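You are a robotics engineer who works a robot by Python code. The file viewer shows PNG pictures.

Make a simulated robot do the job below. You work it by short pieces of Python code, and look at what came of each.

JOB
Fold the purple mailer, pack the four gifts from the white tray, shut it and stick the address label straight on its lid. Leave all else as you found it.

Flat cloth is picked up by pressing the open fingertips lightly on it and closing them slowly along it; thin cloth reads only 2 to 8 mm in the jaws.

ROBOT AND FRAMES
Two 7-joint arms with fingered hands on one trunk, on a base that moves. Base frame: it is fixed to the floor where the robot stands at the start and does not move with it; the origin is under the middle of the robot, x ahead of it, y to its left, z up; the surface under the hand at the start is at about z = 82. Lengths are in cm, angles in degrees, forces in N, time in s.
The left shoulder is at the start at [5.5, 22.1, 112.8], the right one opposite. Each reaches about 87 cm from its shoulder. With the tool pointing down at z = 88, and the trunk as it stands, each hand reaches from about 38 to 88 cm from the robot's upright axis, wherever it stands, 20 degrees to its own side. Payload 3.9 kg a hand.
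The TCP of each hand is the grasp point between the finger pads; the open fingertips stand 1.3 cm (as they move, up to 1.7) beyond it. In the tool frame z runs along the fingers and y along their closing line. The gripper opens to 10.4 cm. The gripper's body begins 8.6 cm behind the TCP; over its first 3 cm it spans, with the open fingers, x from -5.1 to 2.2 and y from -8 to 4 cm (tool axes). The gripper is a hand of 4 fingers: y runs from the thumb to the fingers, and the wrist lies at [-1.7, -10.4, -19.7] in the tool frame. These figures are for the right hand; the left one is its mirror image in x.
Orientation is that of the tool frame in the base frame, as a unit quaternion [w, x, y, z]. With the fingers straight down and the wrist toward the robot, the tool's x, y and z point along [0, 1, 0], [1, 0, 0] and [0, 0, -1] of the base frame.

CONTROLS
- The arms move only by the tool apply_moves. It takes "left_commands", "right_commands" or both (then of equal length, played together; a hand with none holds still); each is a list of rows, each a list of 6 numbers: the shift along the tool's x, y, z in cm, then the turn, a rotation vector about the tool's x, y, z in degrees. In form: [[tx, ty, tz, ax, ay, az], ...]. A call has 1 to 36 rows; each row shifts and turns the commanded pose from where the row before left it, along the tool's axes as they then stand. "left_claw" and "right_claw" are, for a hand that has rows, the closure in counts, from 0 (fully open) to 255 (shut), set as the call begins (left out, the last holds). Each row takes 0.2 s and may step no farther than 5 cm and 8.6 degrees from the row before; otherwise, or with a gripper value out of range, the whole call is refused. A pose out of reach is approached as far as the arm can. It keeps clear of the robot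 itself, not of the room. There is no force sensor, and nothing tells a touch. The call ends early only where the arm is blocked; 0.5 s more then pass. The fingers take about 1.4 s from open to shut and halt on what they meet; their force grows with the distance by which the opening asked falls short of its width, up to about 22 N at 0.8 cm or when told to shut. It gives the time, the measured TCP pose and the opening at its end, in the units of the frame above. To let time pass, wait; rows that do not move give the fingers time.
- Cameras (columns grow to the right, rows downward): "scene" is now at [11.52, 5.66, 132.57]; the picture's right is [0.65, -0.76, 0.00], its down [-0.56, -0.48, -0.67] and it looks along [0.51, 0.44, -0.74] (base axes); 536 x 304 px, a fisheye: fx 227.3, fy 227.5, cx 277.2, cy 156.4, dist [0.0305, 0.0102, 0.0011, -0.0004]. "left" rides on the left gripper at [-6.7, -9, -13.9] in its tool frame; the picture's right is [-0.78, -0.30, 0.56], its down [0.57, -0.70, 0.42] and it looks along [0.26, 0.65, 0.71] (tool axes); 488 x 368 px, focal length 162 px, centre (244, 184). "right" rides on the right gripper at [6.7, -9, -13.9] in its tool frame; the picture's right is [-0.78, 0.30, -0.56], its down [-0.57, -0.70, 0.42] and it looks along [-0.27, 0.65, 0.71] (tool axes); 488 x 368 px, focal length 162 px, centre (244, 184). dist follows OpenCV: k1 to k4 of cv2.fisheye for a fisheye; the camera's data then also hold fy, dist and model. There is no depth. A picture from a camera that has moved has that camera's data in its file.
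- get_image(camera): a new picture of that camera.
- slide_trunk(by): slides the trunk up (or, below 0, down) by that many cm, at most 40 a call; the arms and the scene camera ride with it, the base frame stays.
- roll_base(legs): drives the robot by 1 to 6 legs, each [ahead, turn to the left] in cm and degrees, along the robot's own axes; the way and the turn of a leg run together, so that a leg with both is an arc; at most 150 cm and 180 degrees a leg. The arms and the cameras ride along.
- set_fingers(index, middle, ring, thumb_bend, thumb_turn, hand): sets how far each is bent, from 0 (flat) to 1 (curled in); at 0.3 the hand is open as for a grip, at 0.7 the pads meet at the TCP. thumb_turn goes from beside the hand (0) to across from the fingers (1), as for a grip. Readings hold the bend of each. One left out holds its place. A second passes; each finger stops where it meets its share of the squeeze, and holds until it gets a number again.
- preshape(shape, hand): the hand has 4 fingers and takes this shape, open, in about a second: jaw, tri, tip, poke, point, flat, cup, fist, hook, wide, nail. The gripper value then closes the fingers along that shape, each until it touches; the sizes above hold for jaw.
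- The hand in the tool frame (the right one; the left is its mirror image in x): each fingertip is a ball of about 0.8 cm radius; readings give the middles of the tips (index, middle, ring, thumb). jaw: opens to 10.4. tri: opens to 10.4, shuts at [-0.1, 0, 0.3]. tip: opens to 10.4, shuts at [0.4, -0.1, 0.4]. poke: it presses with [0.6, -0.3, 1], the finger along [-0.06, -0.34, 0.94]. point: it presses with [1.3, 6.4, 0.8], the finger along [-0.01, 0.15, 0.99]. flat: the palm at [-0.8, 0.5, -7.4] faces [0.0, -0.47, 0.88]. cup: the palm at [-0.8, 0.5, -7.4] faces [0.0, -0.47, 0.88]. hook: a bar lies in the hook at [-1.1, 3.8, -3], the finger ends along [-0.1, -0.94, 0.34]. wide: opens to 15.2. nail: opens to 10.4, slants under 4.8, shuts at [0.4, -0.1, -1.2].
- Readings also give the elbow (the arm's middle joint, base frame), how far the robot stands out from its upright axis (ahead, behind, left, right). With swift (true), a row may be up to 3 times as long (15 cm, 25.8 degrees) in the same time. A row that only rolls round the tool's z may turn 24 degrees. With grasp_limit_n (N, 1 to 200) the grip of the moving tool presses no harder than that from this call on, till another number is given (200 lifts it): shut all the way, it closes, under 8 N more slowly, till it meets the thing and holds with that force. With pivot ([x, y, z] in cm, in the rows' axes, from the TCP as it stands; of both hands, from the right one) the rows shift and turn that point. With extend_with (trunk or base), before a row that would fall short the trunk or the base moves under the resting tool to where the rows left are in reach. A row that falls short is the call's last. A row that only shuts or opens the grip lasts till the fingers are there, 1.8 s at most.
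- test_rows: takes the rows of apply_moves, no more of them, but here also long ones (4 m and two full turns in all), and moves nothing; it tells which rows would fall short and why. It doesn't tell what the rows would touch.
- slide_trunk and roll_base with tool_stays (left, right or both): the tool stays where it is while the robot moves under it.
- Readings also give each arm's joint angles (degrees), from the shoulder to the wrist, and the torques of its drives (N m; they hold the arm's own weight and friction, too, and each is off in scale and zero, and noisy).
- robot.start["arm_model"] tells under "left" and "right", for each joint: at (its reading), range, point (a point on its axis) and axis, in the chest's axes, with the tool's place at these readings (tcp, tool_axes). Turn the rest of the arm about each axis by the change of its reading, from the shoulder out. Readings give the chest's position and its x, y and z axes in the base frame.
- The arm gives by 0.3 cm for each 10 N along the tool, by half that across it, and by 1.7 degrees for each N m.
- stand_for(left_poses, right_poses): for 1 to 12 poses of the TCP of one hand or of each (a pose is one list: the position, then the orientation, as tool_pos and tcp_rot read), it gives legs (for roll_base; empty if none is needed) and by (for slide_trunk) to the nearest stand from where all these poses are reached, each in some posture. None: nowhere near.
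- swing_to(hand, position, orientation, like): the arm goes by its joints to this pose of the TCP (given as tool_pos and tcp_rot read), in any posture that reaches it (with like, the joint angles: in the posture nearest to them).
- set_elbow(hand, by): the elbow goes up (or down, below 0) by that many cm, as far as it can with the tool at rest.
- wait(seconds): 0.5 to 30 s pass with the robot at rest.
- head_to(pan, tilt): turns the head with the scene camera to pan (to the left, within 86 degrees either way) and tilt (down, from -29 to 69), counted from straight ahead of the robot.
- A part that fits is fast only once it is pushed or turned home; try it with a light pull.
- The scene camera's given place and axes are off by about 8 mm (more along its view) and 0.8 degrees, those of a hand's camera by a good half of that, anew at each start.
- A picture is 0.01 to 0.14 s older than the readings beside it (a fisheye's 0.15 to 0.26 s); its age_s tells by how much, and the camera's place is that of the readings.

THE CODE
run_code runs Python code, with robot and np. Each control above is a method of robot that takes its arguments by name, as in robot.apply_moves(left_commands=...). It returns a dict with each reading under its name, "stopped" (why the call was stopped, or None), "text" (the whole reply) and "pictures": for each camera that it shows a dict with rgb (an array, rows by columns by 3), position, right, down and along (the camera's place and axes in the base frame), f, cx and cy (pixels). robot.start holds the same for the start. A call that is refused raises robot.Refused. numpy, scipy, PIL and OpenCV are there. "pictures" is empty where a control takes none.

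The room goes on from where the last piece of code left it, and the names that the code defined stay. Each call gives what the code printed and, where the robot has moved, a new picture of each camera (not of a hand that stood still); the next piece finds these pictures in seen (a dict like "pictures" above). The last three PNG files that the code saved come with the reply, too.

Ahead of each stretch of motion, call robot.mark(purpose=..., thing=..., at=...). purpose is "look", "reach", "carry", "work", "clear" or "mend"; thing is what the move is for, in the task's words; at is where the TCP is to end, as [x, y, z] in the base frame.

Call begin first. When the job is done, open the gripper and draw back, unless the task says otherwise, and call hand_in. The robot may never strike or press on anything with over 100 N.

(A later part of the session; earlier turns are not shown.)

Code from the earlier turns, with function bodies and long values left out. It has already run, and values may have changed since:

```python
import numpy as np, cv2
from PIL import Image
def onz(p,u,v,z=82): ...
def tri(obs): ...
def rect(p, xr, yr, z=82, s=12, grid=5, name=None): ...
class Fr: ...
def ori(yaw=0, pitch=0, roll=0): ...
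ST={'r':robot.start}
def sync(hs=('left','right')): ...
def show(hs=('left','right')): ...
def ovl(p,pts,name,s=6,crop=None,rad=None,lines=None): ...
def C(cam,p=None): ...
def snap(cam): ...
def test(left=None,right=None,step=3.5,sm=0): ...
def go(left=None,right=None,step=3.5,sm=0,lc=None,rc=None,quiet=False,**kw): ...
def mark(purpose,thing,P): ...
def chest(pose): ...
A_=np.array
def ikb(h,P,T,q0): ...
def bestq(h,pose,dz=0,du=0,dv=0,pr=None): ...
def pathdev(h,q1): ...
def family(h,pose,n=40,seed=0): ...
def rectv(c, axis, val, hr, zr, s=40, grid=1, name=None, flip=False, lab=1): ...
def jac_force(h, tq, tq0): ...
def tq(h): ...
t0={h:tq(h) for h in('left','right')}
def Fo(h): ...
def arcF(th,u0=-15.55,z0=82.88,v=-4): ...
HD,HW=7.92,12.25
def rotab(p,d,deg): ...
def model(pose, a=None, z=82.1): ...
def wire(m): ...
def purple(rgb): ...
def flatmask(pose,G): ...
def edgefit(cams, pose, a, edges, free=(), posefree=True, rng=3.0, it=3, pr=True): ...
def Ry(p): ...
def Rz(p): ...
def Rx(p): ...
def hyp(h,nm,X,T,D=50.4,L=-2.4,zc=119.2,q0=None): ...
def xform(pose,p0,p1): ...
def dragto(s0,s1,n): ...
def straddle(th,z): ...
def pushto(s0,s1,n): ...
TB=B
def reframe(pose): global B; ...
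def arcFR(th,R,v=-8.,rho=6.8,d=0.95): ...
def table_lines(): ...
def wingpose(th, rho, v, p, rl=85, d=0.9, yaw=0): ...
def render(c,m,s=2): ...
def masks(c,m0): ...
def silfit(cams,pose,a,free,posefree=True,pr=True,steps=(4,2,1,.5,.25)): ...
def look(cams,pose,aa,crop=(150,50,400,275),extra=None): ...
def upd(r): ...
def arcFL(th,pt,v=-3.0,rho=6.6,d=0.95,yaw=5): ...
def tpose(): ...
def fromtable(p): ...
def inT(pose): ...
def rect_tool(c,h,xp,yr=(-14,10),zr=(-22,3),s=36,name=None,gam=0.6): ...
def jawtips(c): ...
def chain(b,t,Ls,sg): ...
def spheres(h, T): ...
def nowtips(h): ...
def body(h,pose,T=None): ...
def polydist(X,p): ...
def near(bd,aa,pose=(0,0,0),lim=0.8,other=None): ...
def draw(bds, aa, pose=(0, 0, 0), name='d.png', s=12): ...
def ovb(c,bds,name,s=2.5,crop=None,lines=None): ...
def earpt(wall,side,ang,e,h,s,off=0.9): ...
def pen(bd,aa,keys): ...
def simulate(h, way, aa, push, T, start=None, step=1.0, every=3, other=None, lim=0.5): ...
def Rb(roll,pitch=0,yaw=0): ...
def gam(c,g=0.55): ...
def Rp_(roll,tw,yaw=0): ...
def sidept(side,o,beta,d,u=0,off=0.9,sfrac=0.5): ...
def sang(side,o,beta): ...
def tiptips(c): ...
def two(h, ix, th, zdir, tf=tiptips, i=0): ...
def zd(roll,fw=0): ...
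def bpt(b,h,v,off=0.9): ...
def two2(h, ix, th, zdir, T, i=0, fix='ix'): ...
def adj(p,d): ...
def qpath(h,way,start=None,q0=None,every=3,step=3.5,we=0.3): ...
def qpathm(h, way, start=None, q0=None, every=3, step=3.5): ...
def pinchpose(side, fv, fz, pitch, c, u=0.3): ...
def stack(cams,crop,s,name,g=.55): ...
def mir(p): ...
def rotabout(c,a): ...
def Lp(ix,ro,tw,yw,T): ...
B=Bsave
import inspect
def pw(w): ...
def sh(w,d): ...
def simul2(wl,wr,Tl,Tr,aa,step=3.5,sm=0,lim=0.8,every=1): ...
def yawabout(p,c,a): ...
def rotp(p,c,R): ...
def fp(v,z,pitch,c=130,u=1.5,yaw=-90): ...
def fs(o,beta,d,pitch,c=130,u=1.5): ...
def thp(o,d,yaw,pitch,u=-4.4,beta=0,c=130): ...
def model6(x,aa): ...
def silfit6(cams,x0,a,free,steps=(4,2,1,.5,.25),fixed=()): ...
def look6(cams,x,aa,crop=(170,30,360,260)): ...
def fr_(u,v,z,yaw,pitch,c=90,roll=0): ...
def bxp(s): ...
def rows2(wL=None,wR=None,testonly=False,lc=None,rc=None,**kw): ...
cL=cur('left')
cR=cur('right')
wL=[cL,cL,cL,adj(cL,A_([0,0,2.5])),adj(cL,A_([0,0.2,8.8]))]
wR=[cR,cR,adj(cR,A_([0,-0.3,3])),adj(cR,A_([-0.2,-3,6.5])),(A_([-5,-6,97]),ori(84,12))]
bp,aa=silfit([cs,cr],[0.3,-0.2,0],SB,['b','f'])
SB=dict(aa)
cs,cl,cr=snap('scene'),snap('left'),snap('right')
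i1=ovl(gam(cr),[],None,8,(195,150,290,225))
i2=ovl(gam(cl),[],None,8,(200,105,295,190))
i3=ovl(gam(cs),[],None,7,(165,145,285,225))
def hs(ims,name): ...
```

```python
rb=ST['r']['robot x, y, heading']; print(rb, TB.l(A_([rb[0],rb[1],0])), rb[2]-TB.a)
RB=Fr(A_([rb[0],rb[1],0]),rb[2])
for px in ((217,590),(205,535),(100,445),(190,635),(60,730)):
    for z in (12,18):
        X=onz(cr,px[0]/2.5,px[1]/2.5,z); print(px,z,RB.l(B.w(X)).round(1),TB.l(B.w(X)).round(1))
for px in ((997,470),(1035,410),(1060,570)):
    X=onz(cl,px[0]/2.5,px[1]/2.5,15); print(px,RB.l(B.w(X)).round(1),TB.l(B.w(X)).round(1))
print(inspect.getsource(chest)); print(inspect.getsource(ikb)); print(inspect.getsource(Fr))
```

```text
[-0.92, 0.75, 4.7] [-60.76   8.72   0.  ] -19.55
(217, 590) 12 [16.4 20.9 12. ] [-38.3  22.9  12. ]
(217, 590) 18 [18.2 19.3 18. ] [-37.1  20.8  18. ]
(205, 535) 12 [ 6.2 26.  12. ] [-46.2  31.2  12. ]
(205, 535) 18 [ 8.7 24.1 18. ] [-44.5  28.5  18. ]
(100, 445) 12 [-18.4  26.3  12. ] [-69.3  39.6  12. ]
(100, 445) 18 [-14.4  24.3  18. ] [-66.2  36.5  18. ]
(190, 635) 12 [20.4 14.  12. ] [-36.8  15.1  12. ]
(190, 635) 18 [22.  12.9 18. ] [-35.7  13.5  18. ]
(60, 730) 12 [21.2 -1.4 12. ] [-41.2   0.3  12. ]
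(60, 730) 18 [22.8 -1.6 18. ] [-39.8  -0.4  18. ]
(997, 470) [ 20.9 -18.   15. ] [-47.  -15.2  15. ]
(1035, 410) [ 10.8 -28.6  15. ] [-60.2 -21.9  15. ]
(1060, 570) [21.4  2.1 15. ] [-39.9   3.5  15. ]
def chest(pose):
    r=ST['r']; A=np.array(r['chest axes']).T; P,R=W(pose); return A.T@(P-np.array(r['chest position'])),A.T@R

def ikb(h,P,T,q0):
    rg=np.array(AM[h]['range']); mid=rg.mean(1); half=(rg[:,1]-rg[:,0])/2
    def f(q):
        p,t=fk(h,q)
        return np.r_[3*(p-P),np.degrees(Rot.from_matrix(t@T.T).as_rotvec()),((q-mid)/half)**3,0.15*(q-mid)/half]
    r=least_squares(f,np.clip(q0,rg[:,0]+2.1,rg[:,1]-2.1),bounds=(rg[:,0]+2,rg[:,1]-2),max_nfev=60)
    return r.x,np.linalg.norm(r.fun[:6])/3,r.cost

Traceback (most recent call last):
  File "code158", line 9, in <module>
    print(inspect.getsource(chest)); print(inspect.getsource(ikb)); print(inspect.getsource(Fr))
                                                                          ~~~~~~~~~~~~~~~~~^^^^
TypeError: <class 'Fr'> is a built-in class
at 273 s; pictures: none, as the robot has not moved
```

```python
import contextlib,copy
@contextlib.contextmanager
def stand(u,v,hd,z):
    old=ST['r']; r=dict(old); P=B.w([u,v,0]); r['chest position']=[P[0],P[1],z]; r['chest axes']=Rz(B.a+hd).T.tolist(); ST['r']=r
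    try: yield
    finally: ST['r']=old
def lidM(phi,b=86):
    # origin on the lid's hinge; columns: a (along lid), v, n (toward inside)
    o=A_([HD+7.73*np.cos(np.radians(b)),0,82.1+7.73*np.sin(np.radians(b))]); p=np.radians(phi)
    return o,A_([-np.cos(p),0,np.sin(p)]),A_([-np.sin(p),0,-np.cos(p)])
def lidpt(phi,a,v,n): o,A,N=lidM(phi); return o+a*A+n*N+A_([0,v,0])
def langs(phi,wl=0,wr=None,t=0): return dict(SB,b=86,lid=180-86-phi,wL=wl,wR=wl if wr is None else wr,t=t)
print(SB, 'phi now',180-SB['b']-SB['lid'])
print(np.round(model((0,0,0),langs(45,90))['wL'],1))
```

```text
{'b': np.float64(86.0), 'lid': -1.5, 'f': np.float64(86.0), 'efR': 90, 'ebR': 90, 'oR': 90, 'sR': 90, 'iR': 90, 'efL': 90, 'ebL': 90, 'oL': 90, 'sL': 90.0, 'iL': 90.0} phi now 95.5
[[  8.4  11.3  89.9]
 [  6.8  11.3  89.1]
 [  4.5  11.3  88.6]
 [  1.7  11.3  88.9]
 [ -1.1  11.3  89.8]
 [ -5.2  11.3  93.8]
 [ -2.   11.3 100.2]]
at 273 s; pictures: none, as the robot has not moved
```

```python
def two3(h,p1,p2,t1,t2,zdir):
    # tool points t1,t2 (right-hand coords) onto p1 (exact) and toward p2; tool z near zdir
    m=A_([-1,1,1]) if h=='left' else A_([1,1,1]); t1=A_(t1)*m; t2=A_(t2)*m
    def fr(a,z):
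        a=a/np.linalg.norm(a); z=z-a*(a@z); z/=np.linalg.norm(z); return np.c_[a,z,np.cross(a,z)]
    R=fr(A_(p2)-p1,A_(zdir,float))@fr(t2-t1,A_([0,0,1.])).T
    return (p1-R@t1,R)
def wingpt(phi,w,a,h,off=0.9,s=1):
    w=np.radians(w); return lidpt(phi,a,s*(11.3+h*np.cos(w)+off*np.sin(w)),h*np.sin(w)-off*np.cos(w))
def wpose(phi,w,c,lam,h=5.3,a=11.0,da=0.0,gap=0.):
    T=jawtips(c); L=np.linalg.norm(T[2]-T[3]); th=wingpt(phi,w,a,h,0.9+gap); o,A,N=lidM(phi)
    dn=(th-o)@N-(0.9+gap); dv=np.sqrt(max(L*L-dn*dn-da*da,0.01)); rg=lidpt(phi,a+da,th[1]-dv,0.9+gap)
    l=np.radians(lam); return two3('left',th,rg,T[3],T[2],-A*np.cos(l)-N*np.sin(l))
def yawof(R): y=R[:,1]; return round(np.degrees(np.arctan2(y[1],y[0])))
for lam,da in ((15,0),(30,0),(30,-1.5),(45,-1.5)):
    print('lam',lam,da)
    for w,c in ((0,130),(25,140),(50,165),(75,190),(95,205)):
        p=wpose(95,w,c,lam,da=da); print(' ',w,p[0].round(1),yawof(p[1]),p[1][:,2].round(2),near(body('left',p,c),langs(95,w),lim=0.5))
    p=wpose(95,0,130,lam,da=da)
    for ur,z in ((-50,119),(-50,130),(-46,130)):
        with stand(ur,2,0,z): bestq('left',p,pr=(ur,z)); bestq('right',mir(p),pr=(ur,z))
```

```text
lam 15 0
  0 [  8.1  14.  100.6] -129 [ 0.17 -0.03 -0.99] {'lid': (0.0, 'ring3'), 't': (0.1, 'palm'), 'wL': (-0.0, 'th3')}
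  25 [  6.8  13.5 100.7] -112 [ 0.17  0.05 -0.98] {'lid': (0.0, 'ring3'), 'wL': (0.0, 'th3')}
  50 [  5.6  12.7 100.9] -96 [ 0.11  0.13 -0.98] {'lid': (0.0, 'ring3'), 'wL': (0.0, 'th3')}
  75 [  5.   11.4 101.1] -78 [-0.    0.16 -0.99] {'lid': (-0.3, 'ring2'), 't': (-0.4, 'palm'), 'wL': (0.0, 'th3')}
  95 [  5.   10.  101.2] -63 [-0.09  0.12 -0.99] {'lid': (-1.0, 'ring2'), 't': (-1.3, 'palm'), 'wL': (0.0, 'th3')}
(-50, 119) l [ 84  56 -87  68 -45  81  69] 0.0 0.1 elb [-17.  39. 123.]
(-50, 119) r [ 83  60 -88  68 -44  83  66] 0.0 0.11 elb [-18. -37. 123.]
(-50, 130) l [ 72  50 -83  63 -52  75  65] 0.0 0.07 elb [-16.  39. 128.]
(-50, 130) r [ 71  54 -84  63 -51  77  61] 0.0 0.07 elb [-17. -37. 128.]
(-46, 130) l [ 69  57 -81  76 -55  71  69] 0.0 0.06 elb [-14.  42. 128.]
(-46, 130) r [ 68  61 -81  76 -53  73  65] 0.0 0.06 elb [-16. -39. 129.]
lam 30 0
  0 [  8.2  13.9 100.3] -127 [ 0.4  -0.09 -0.91] {'lid': (0.0, 'ring3'), 'wL': (-0.4, 'th3')}
  25 [  6.8  13.5 100.4] -110 [ 0.42  0.07 -0.91] {'lid': (0.0, 'ring3'), 'wL': (-0.3, 'th3')}
  50 [  5.7  12.7 100.6] -94 [ 0.33  0.23 -0.92] {'lid': (0.0, 'ring3'), 'wL': (-0.0, 'th3')}
  75 [  5.   11.4 100.8] -76 [ 0.12  0.3  -0.95] {'lid': (-0.1, 'ring2'), 't': (0.4, 'ring1'), 'wL': (0.0, 'th3')}
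  95 [  4.9  10.  101.1] -63 [-0.05  0.22 -0.97] {'lid': (-1.0, 'ring1'), 't': (-1.0, 'palm'), 'wL': (0.0, 'th3')}
(-50, 119) l [ 76  64 -76  82 -55  68  69] 0.0 0.04 elb [-20.  44. 122.]
(-50, 119) r [ 74  69 -76  82 -53  70  64] 0.0 0.05 elb [-21. -41. 122.]
(-50, 130) l [ 63  58 -73  78 -62  62  64] 0.0 0.03 elb [-20.  43. 127.]
(-50, 130) r [ 62  62 -73  78 -59  63  59] 0.0 0.03 elb [-21. -41. 127.]
(-46, 130) l [ 60  64 -72  89 -64  59  68] 0.0 0.03 elb [-18.  45. 127.]
(-46, 130) r [ 58  68 -71  89 -62  60  63] 0.0 0.03 elb [-19. -43. 127.]
lam 30 -1.5
  0 [ 8.2 14.1 99.7] -130 [ 0.44  0.08 -0.89] {'lid': (0.0, 'ring3'), 'wL': (-0.4, 'th3')}
  25 [ 6.8 13.7 99.8] -113 [ 0.42  0.25 -0.87] {'lid': (0.0, 'ring3'), 'wL': (-0.4, 'th3')}
  50 [  5.6  12.9 100. ] -97 [ 0.27  0.43 -0.86] {'lid': (0.0, 'ring3'), 'wL': (-0.3, 'th3')}
  75 [  4.9  11.6 100.3] -78 [-0.06  0.5  -0.86] {'lid': (-0.6, 'ring1'), 't': (-0.9, 'palm'), 'wL': (-0.1, 'th3')}
  95 [  5.1  10.2 100.6] -59 [-0.37  0.27 -0.89] {'lid': (-1.0, 'mid1'), 't': (-1.4, 'palm'), 'wL': (-0.2, 'ring3')}
(-50, 119) l [ 75  62 -65 104 105 -73 -82] 0.0 0.1 elb [-19.  43. 122.]
(-50, 119) r [ 72  67 -63 105 106 -75 -87] 0.0 0.11 elb [-21. -41. 122.]
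(-50, 130) l [ 69  56 -78  79 -72  63  72] 0.0 0.04 elb [-18.  41. 128.]
(-50, 130) r [ 67  61 -77  80 -71  64  68] 0.0 0.04 elb [-20. -39. 129.]
(-46, 130) l [ 60  62 -66 112  91 -65 -79] 0.0 0.07 elb [-17.  44. 127.]
(-46, 130) r [ 72  68 -86  91 -67  57  70] 0.0 0.05 elb [-17. -41. 131.]
lam 45 -1.5
  0 [ 8.4 14.1 99.3] -126 [ 0.64 -0.   -0.77] {'lid': (0.0, 'ring3'), 'wL': (-0.8, 'th3')}
  25 [ 7.  13.8 99.4] -109 [ 0.64  0.23 -0.73] {'lid': (0.0, 'ring3'), 'wL': (-0.7, 'th3')}
  50 [ 5.7 13.1 99.7] -92 [ 0.5   0.49 -0.71] {'lid': (0.0, 'ring3'), 'wL': (-0.6, 'th3')}
  75 [  4.9  11.7 100. ] -75 [ 0.14  0.66 -0.73] {'lid': (-0.1, 'ring2'), 'wL': (-0.4, 'th3')}
  95 [  5.   10.2 100.4] -59 [-0.31  0.44 -0.84] {'lid': (-1.0, 'mid1'), 't': (-1.4, 'palm'), 'wL': (-0.2, 'ring3')}
(-50, 119) l [ 64  68 -58 116  91 -63 -83] 0.0 0.08 elb [-22.  46. 119.]
(-50, 119) r [ 59  72 -54 116  94 -64 -88] 0.0 0.09 elb [-24. -44. 119.]
(-50, 130) l [ 52  61 -62 112  78 -57 -85] 0.0 0.05 elb [-23.  45. 124.]
(-50, 130) r [ 49  66 -58 113  82 -57 -91] 0.0 0.06 elb [-25. -43. 124.]
(-46, 130) l [ 46  65 -58 121  73 -58 -80] 0.0 0.08 elb [-21.  47. 123.]
(-46, 130) r [ 41  69 -53 121  77 -57 -87] 0.0 0.09 elb [-23. -45. 124.]
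at 273 s; pictures: none, as the robot has not moved
```

```python
G={'pink+':((5.5,37.4),67),'pink-':((5.5,37.4),-113),'green+':((4.25,48.1),103.6),'green-':((4.25,48.1),-76.4),'blue+':((14.5,48.6),90),'blue-':((14.5,48.6),-90),'blue0':((14.5,48.6),0),'ring':((7.5,27.8),0),'put1':((0.7,-3.6),0),'put2':((0.7,5.6),0),'put90':((0,-3),-90),'label':((-3,60),15)}
with stand(-50,3.5,0,119):
    for k,(xy,yw) in G.items(): bestq('left',(A_([xy[0],xy[1],83.6 if k!='label' else 92]),ori(yw,0)),pr=k)
```

```text
pink+ l [ 50  70 -75 110  41 -88 127] 0.0 0.22 elb [-26.  50. 114.]
pink- l [ 60  61 -85  48 -43  84  53] 0.0 0.11 elb [-21.  46. 115.]
green+ l [ 31  -3  28  76 -52 -97  80] 0.0 0.31 elb [-25.  24.  95.]
green- l [ 45  74 -73  52 -36  70  70] 0.0 0.05 elb [-28.  51. 115.]
blue+ l [ 45   6  26  50 -45 -86  79] 0.0 0.15 elb [-20.  27. 101.]
blue- l [  60   44  -32   21   91  -89 -109] 2.7 34.14 elb [-17.  40. 113.]
blue0 l [ 29  68 -39  83  59 -43  23] 0.0 0.01 elb [-31.  51. 110.]
ring l [ 26  65 -50 113  29 -58  62] 0.0 0.04 elb [-31.  50. 108.]
put1 l [ 59  28 -84 106  23 -83  97] 0.0 0.13 elb [-16.  32. 107.]
put2 l [ 43  40 -72 116  15 -82  85] 0.0 0.12 elb [-22.  40. 103.]
put90 l [ 53  35 -65 100  77 -55 -25] 0.0 0.03 elb [-18.  37. 106.]
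label l [-18  60  21 109  53 -65  18] 0.0 0.06 elb [-47.  51. 106.]
at 273 s; pictures: none, as the robot has not moved
```

```python
cs0=cs; cr0=cr
mark('reach','pink gift',A_([-1.5,32,92.8]))
r=upd(robot.roll_base(legs=[[6,20.3]],tool_stays='right')); sync(); show()
rb=r['robot x, y, heading']; print(B.l(A_([rb[0],rb[1],0])), rb[2]-B.a)
cs,cl,cr=snap('scene'),snap('left'),snap('right')
bp,aa=silfit([cs,cr],[0,0,0],SB,['b'])
ovl(cs,[],'a.png',4,(60,40,400,290),lines=wire(model(bp,aa))); ovl(cl,[],'b.png',2.5)
```

```text
left tcp(B) [ 0.09 31.15 92.77] err [0. 0. 0.] 0.0 w 5.39 q [ 30  94 -40 113 133 -46 -62] bend [0.49, 0.49, 0.49, 0.5, 1.0]
   tips(B) [[0.26, 27.53, 93.09], [2.31, 28.16, 92.96], [4.37, 28.98, 93.35], [-1.04, 34.43, 91.84]]
right tcp(B) [-5.66 -4.82 97.22] err [0. 0. 0.] 0.0 w 6.58 q [ 18  54 -18 133  89 -70 -28] bend [0.44, 0.44, 0.44, 0.45, 0.99]
   tips(B) [[-6.24, -0.61, 97.78], [-4.06, -0.85, 97.73], [-1.84, -1.19, 98.09], [-6.19, -8.97, 96.07]]
t 276.9 chest [5.02, 2.6, 119.17]
[-49.12   3.64   0.  ] 0.05000000000000071
pose [ 0.   0.  -0.3] {'b': 85.5} cost 1761
at 277 s; pictures: scene, left, a.png, b.png
```

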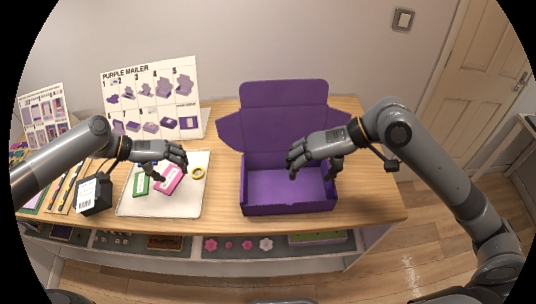

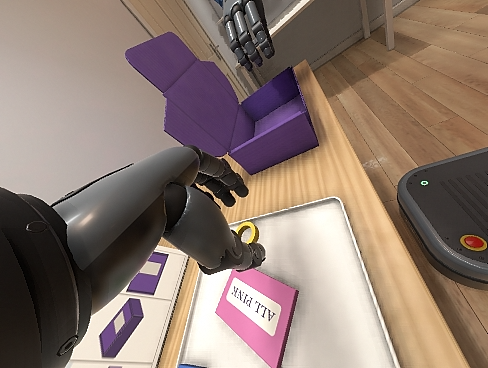

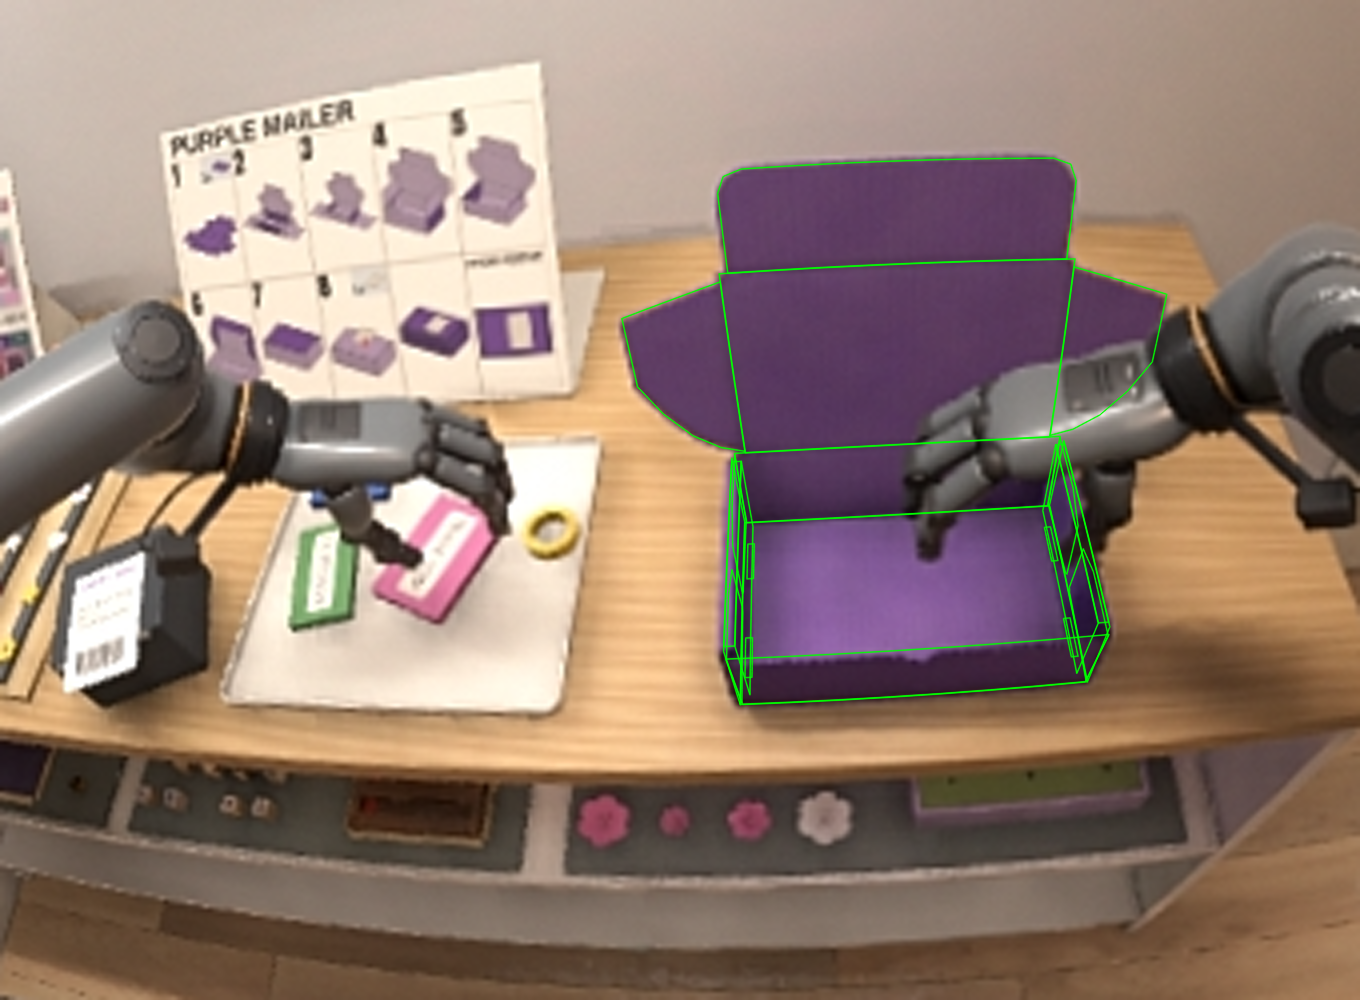

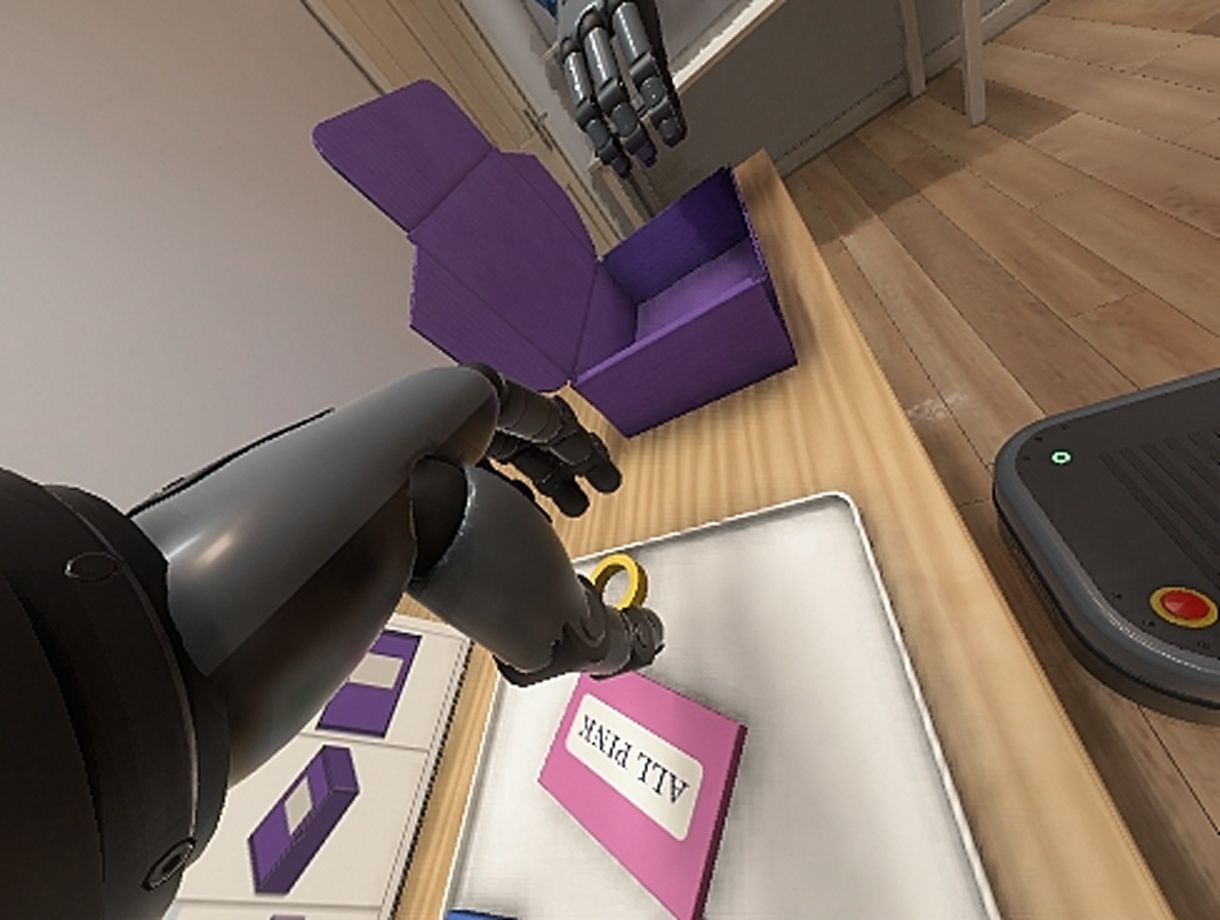

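```python
def zoom(c,crop,s,name=None,grid=10,lines=None,g=None):
    im=ovl(gam(c,g) if g else c,[],None,s,crop,lines=lines); ov=im.copy()
    for x in range((crop[0]//grid+1)*grid,crop[2],grid):
        X=int((x-crop[0]+.5)*s); cv2.line(ov,(X,0),(X,im.shape[0]),(0,255,255),1); [cv2.putText(m,str(x),(X+2,12),0,0.45,(255,0,0),1) for m in (im,ov)]
    for y in range((crop[1]//grid+1)*grid,crop[3],grid):
        Y=int((y-crop[1]+.5)*s); cv2.line(ov,(0,Y),(im.shape[1],Y),(0,255,255),1); [cv2.putText(m,str(y),(2,Y-2),0,0.45,(255,0,0),1) for m in (im,ov)]
    im=cv2.addWeighted(im,0.75,ov,0.25,0)
    if name: Image.fromarray(im).save(name)
    return im
zoom(cl,(170,185,360,368),6,'a.png'); zoom(cs,(112,142,218,222),12,'b.png')
```

```text
at 277 s; pictures: a.png, b.png
```

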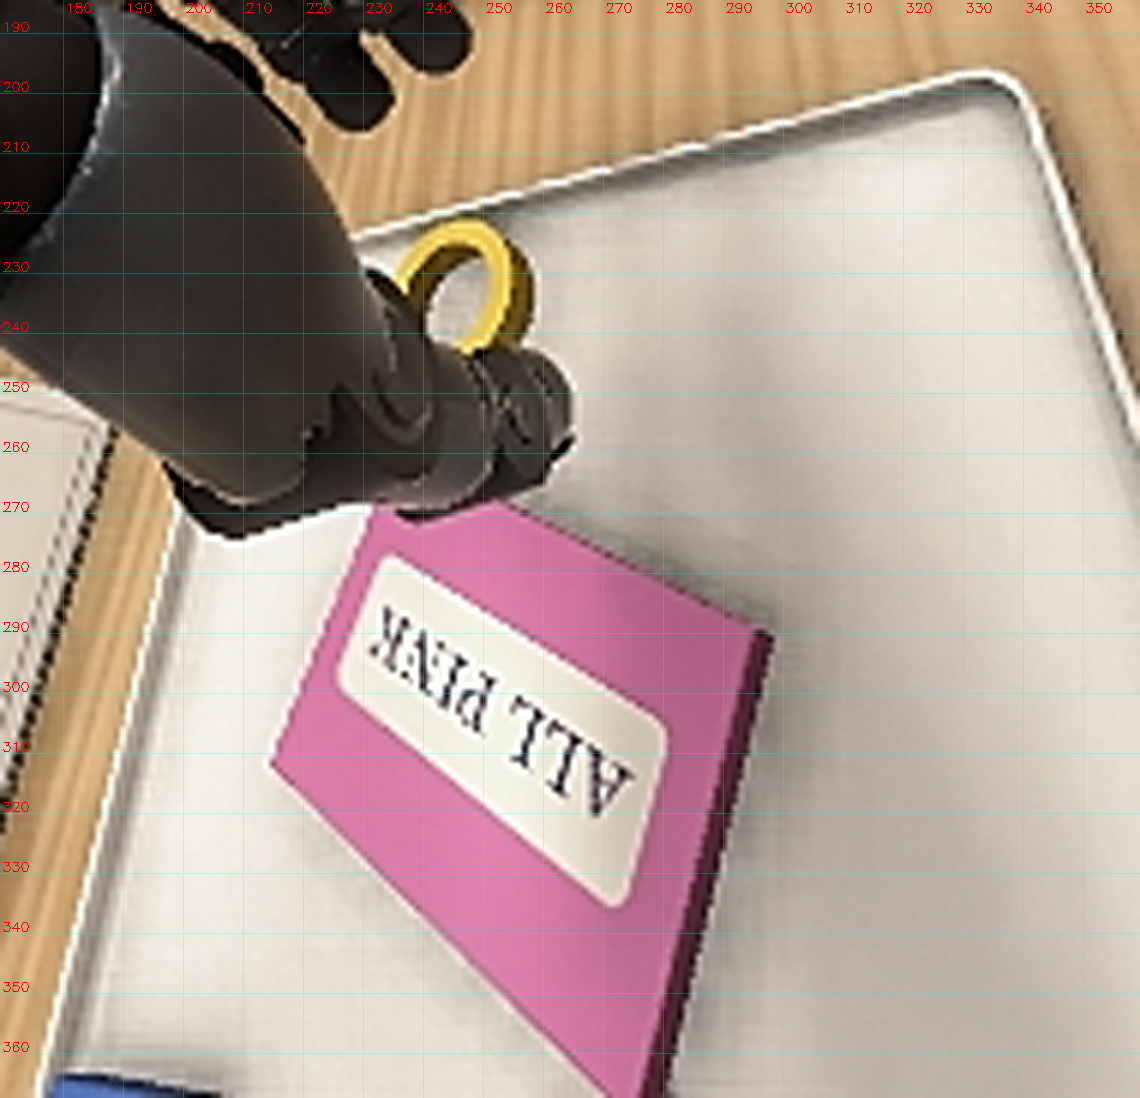

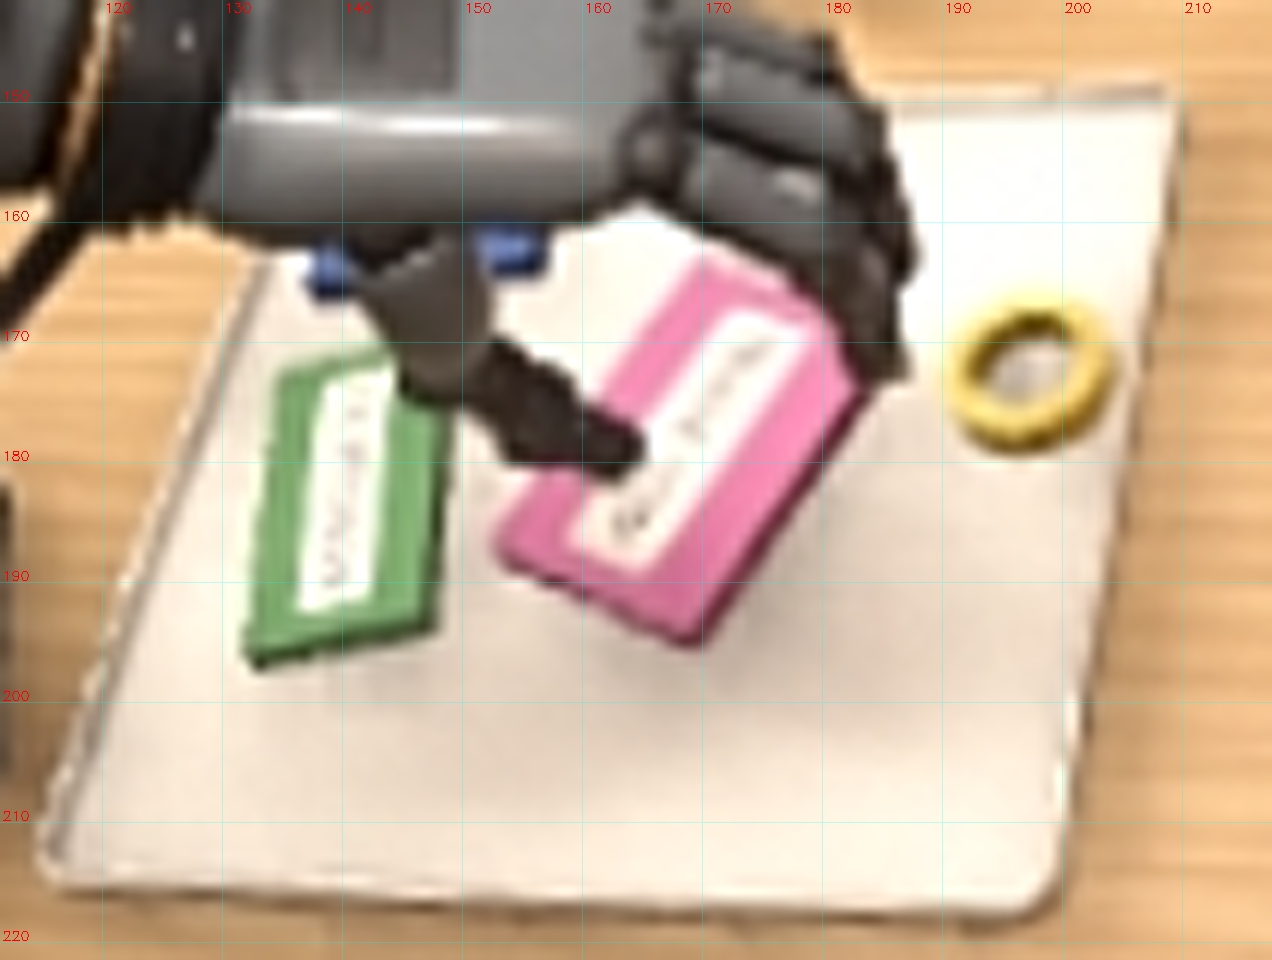

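```python
print('pink near-right top',tri([(cl,295.3,289),(cs,169,193.7)]))
print('pink near-right bottom',tri([(cl,298.6,290.8),(cs,169.6,195.8)]))
print('pink far-left top',tri([(cl,214,312),(cs,170,162.3)]))
print('ring',tri([(cl,244,233),(cs,197.3,171.7)]))
print('tray corner',tri([(cl,337,198),(cs,198.6,216.3)]))
def gbox(x):
    u,v,a,L,Wd,z0,z1=x; c=[A_([u,v,0])+Rz(a)@A_([sx*L/2,sy*Wd/2,0]) for sx,sy in ((1,1),(1,-1),(-1,-1),(-1,1))]
    return A_([p+[0,0,z1] for p in c]),A_([p+[0,0,z0] for p in c])
def gw(x):
    t,b=gbox(x); return [np.vstack([t,t[:1]]),np.vstack([b,b[:1]])]+[A_([t[i],b[i]]) for i in range(4)]
def circ(u,v,z,r): a=np.linspace(0,2*np.pi,25); return np.c_[u+r*np.cos(a),v+r*np.sin(a),np.full(25,z)]
GF={'pink':[5.55,37.4,-22.7,10.2,7.3,82.3,83.3],'green':[4.25,48.1,13.6,9.75,5.7,82.3,83.3],'blue':[14.1,48.3,90,7.5,5.2,82.3,83.7]}
Ls=sum([gw(x) for x in GF.values()],[])+[circ(7.5,27.8,83.3,2.25)]
zoom(cl,(170,185,360,368),5,'a.png',lines=Ls,grid=1000); hs([zoom(cs,(112,142,218,222),8,lines=Ls,grid=1000),zoom(cs0,(72,168,162,250),8,lines=Ls,grid=1000)],'b.png')
```

```text
pink near-right top (array([-0.86, 35.85, 83.79]), [0.02725297298347451, 0.027252972983475187])
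pink near-right bottom (array([-1.  , 35.94, 82.96]), [0.07261931726270429, 0.0726193172627094])
pink far-left top (array([11.77, 38.52, 83.67]), [0.017020614518580817, 0.017020614518565586])
ring (array([ 7.12, 27.64, 83.93]), [0.10007676920134397, 0.10007676920133074])
tray corner (array([-8.07, 25.31, 83.14]), [0.11363329289932694, 0.11363329289932436])
at 277 s; pictures: a.png, b.png
```

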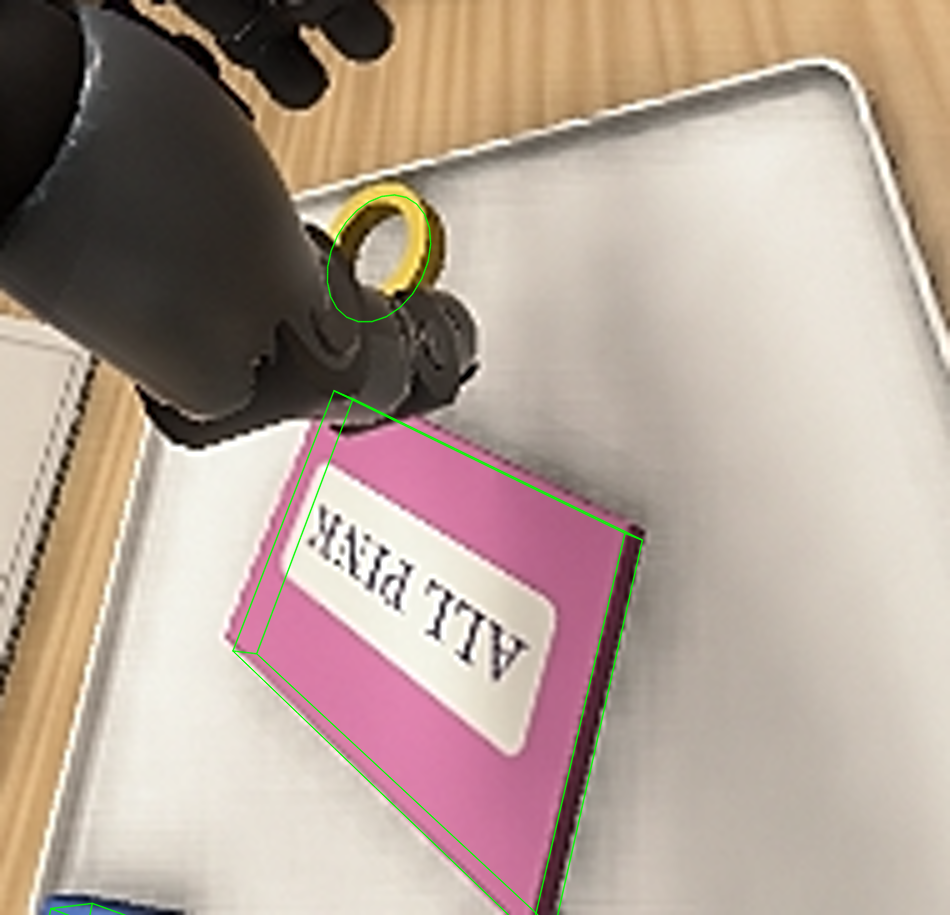

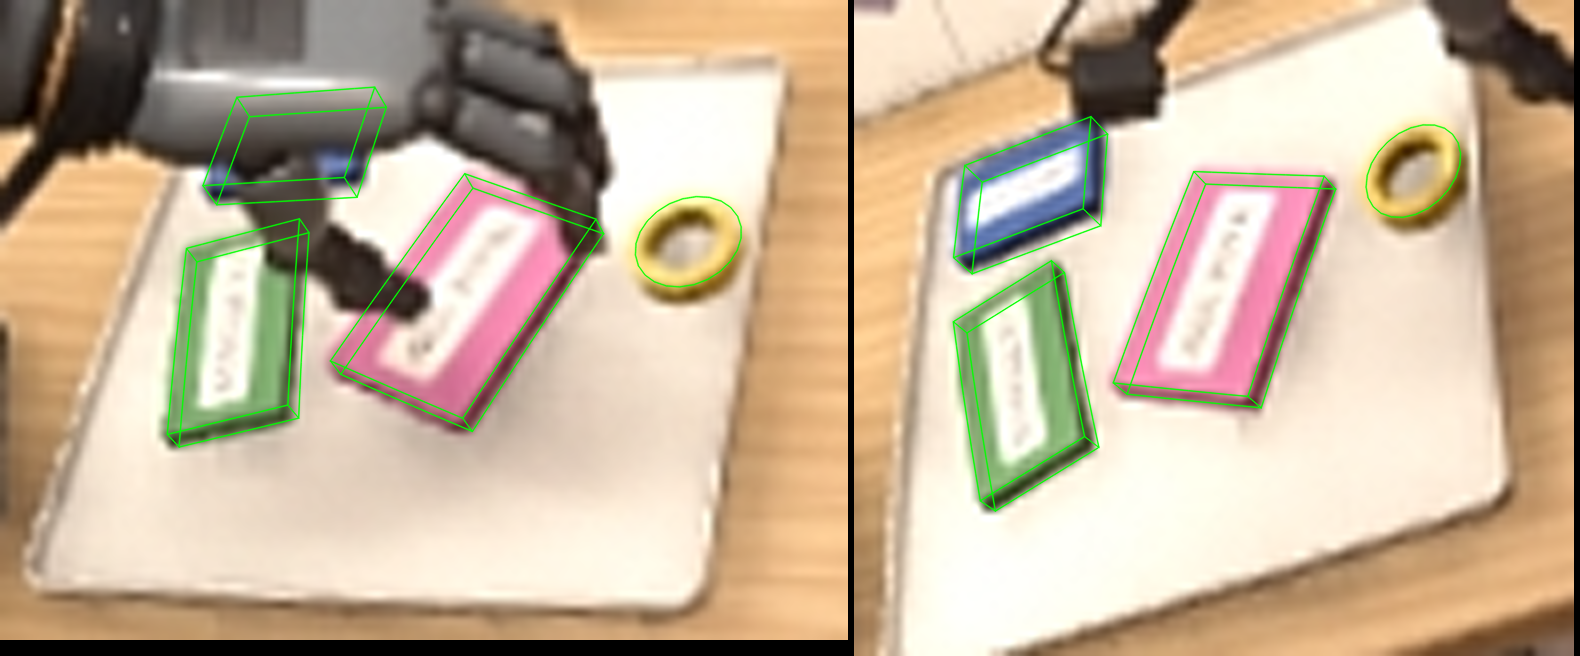

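```python
Rk=ori(-112.7,0); gk=A_([5.45,37.3,0])-0.4*Rk[:,0]
wL=[(gk+[-0.6,-0.6,89.0],ori(-106,2)),(gk+[0,0,86],Rk,2.0),(gk+[0,0,84.3],Rk,1.0)]
wR=[(A_([-4,-23,102]),ori(100,10))]
qpathm('left',wL); qpathm('right',wR); test(left=wL,right=wR,sm=1)
mark('reach','pink gift',gk+[0,0,83.6])
go(left=wL,right=wR,sm=1,lc=30)
t0['left']=tq('left')
cs,cl=snap('scene'),snap('left')
Ls=sum([gw(x) for x in GF.values()],[])+[circ(7.3,27.7,83.3,2.25)]
zoom(cl,(130,110,380,368),4,'a.png',lines=Ls,grid=1000,g=0.7); zoom(cs,(112,142,218,222),10,'b.png',lines=Ls,grid=1000)
```

```text
0 [ 33  89 -41 107 131 -55 -68] 0.0
   3 [ 43  75 -45  88 123 -79 -85] 0.0
   6 [ 48  65 -50  76 116 -88 -98] 0.0
   8 [  47   64  -51   74  115  -87 -100] 0.0
   0 [ 17  56 -12 131  96 -75 -34] 0.0
   3 [ 16  60   0 120 111 -89 -50] 0.0
   5 [ 18  63   3 111 118 -99 -59] 0.0
9 rows: every row is in reach
left fingertips at the last pose, as now bent (base frame): [[39.0, 52.4, 83.9], [41.1, 52.5, 83.9], [43.3, 52.6, 84.3], [39.7, 59.6, 84.0]]
right fingertips at the last pose, as now bent (base frame): [[54.0, 0.1, 102.2], [55.8, 1.4, 102.2], [57.6, 2.6, 102.6], [59.6, -6.0, 100.8]]
left tcp(B) [ 5.21 37.38 84.29] err [ 0.13 -0.07 -0.01] 0.4 w 9.17 q [ 46  63 -49  74 114 -88 -99] bend [0.35, 0.35, 0.35, 0.33, 0.98]
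   tips(B) [[2.14, 32.99, 83.9], [4.12, 32.01, 83.94], [6.29, 31.04, 84.23], [7.31, 42.37, 83.97]]
right tcp(B) [ -4.03 -22.97 101.85] err [-0.03  0.03 -0.15] 0.1 w 6.58 q [ 18  63   3 111 117 -98 -60] bend [0.44, 0.44, 0.44, 0.45, 0.99]
   tips(B) [[-5.79, -19.09, 102.27], [-3.62, -18.7, 102.2], [-1.41, -18.38, 102.55], [-3.34, -27.14, 100.85]]
t 279.8 chest [5.06, 2.5, 119.47]
at 280 s; pictures: scene, right, left, a.png, b.png
```

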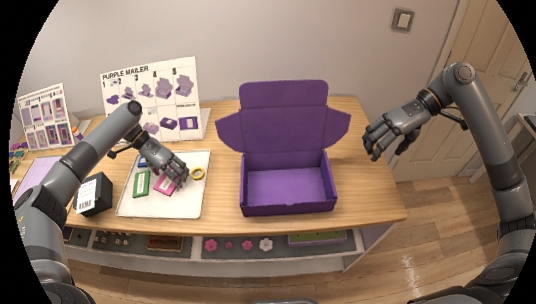

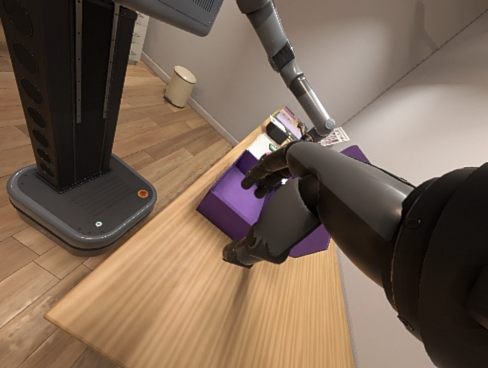

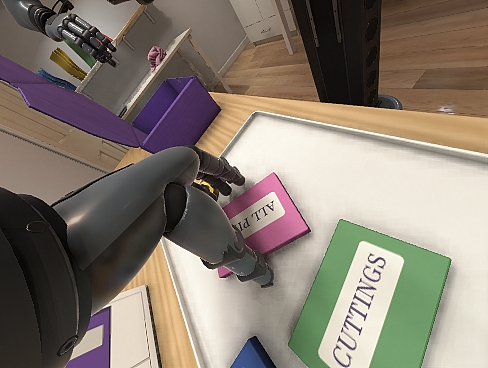

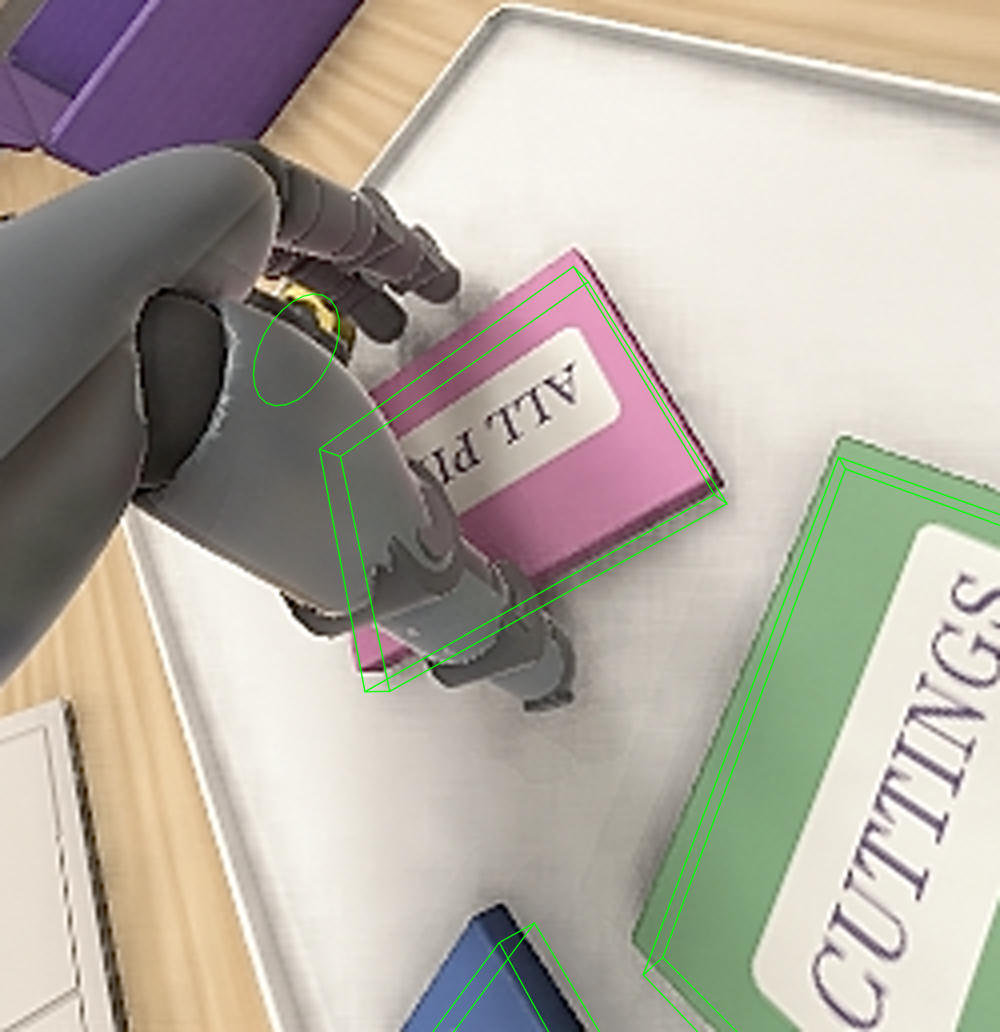

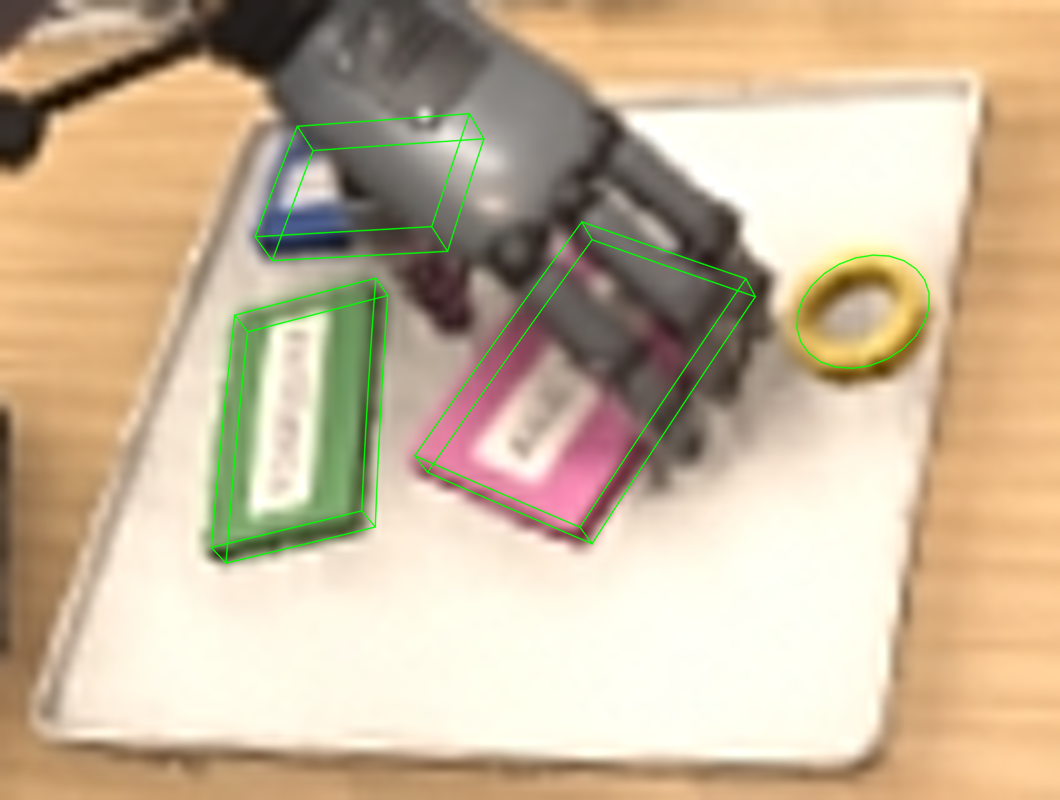

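```python
pg=(gk+[0,0,83.4],Rk)
go(left=[pg],step=0.5); print(Fo('left'))
go(left=[pg,pg,pg,pg],lc=255,grasp_limit_n=12); print(Fo('left'))
cl=snap('left'); zoom(cl,(130,110,380,368),4,'a.png',grid=1000,g=0.7)
```

```text
left tcp(B) [ 5.27 37.42 83.56] err [ 0.19 -0.04  0.16] 0.4 w 9.15 q [  46   62  -49   72  113  -88 -100] bend [0.35, 0.35, 0.35, 0.33, 0.98]
   tips(B) [[2.2, 33.03, 83.17], [4.25, 31.99, 83.21], [6.35, 31.08, 83.5], [7.37, 42.4, 83.24]]
t 280.4 chest [5.05, 2.49, 119.48]
[-1.2  0.5  6.3]
left tcp(B) [ 5.23 37.25 83.65] err [ 0.15 -0.2   0.25] 0.5 w 7.33 q [  46   62  -49   72  114  -88 -100] bend [0.44, 0.44, 0.43, 0.4, 0.99]
   tips(B) [[2.57, 33.78, 83.28], [4.61, 32.89, 83.35], [6.68, 31.93, 83.69], [7.07, 41.67, 83.32]]
t 281.9 chest [5.04, 2.45, 119.47]
[ 0.  -2.1  3. ]
at 282 s; pictures: scene, left, a.png
```

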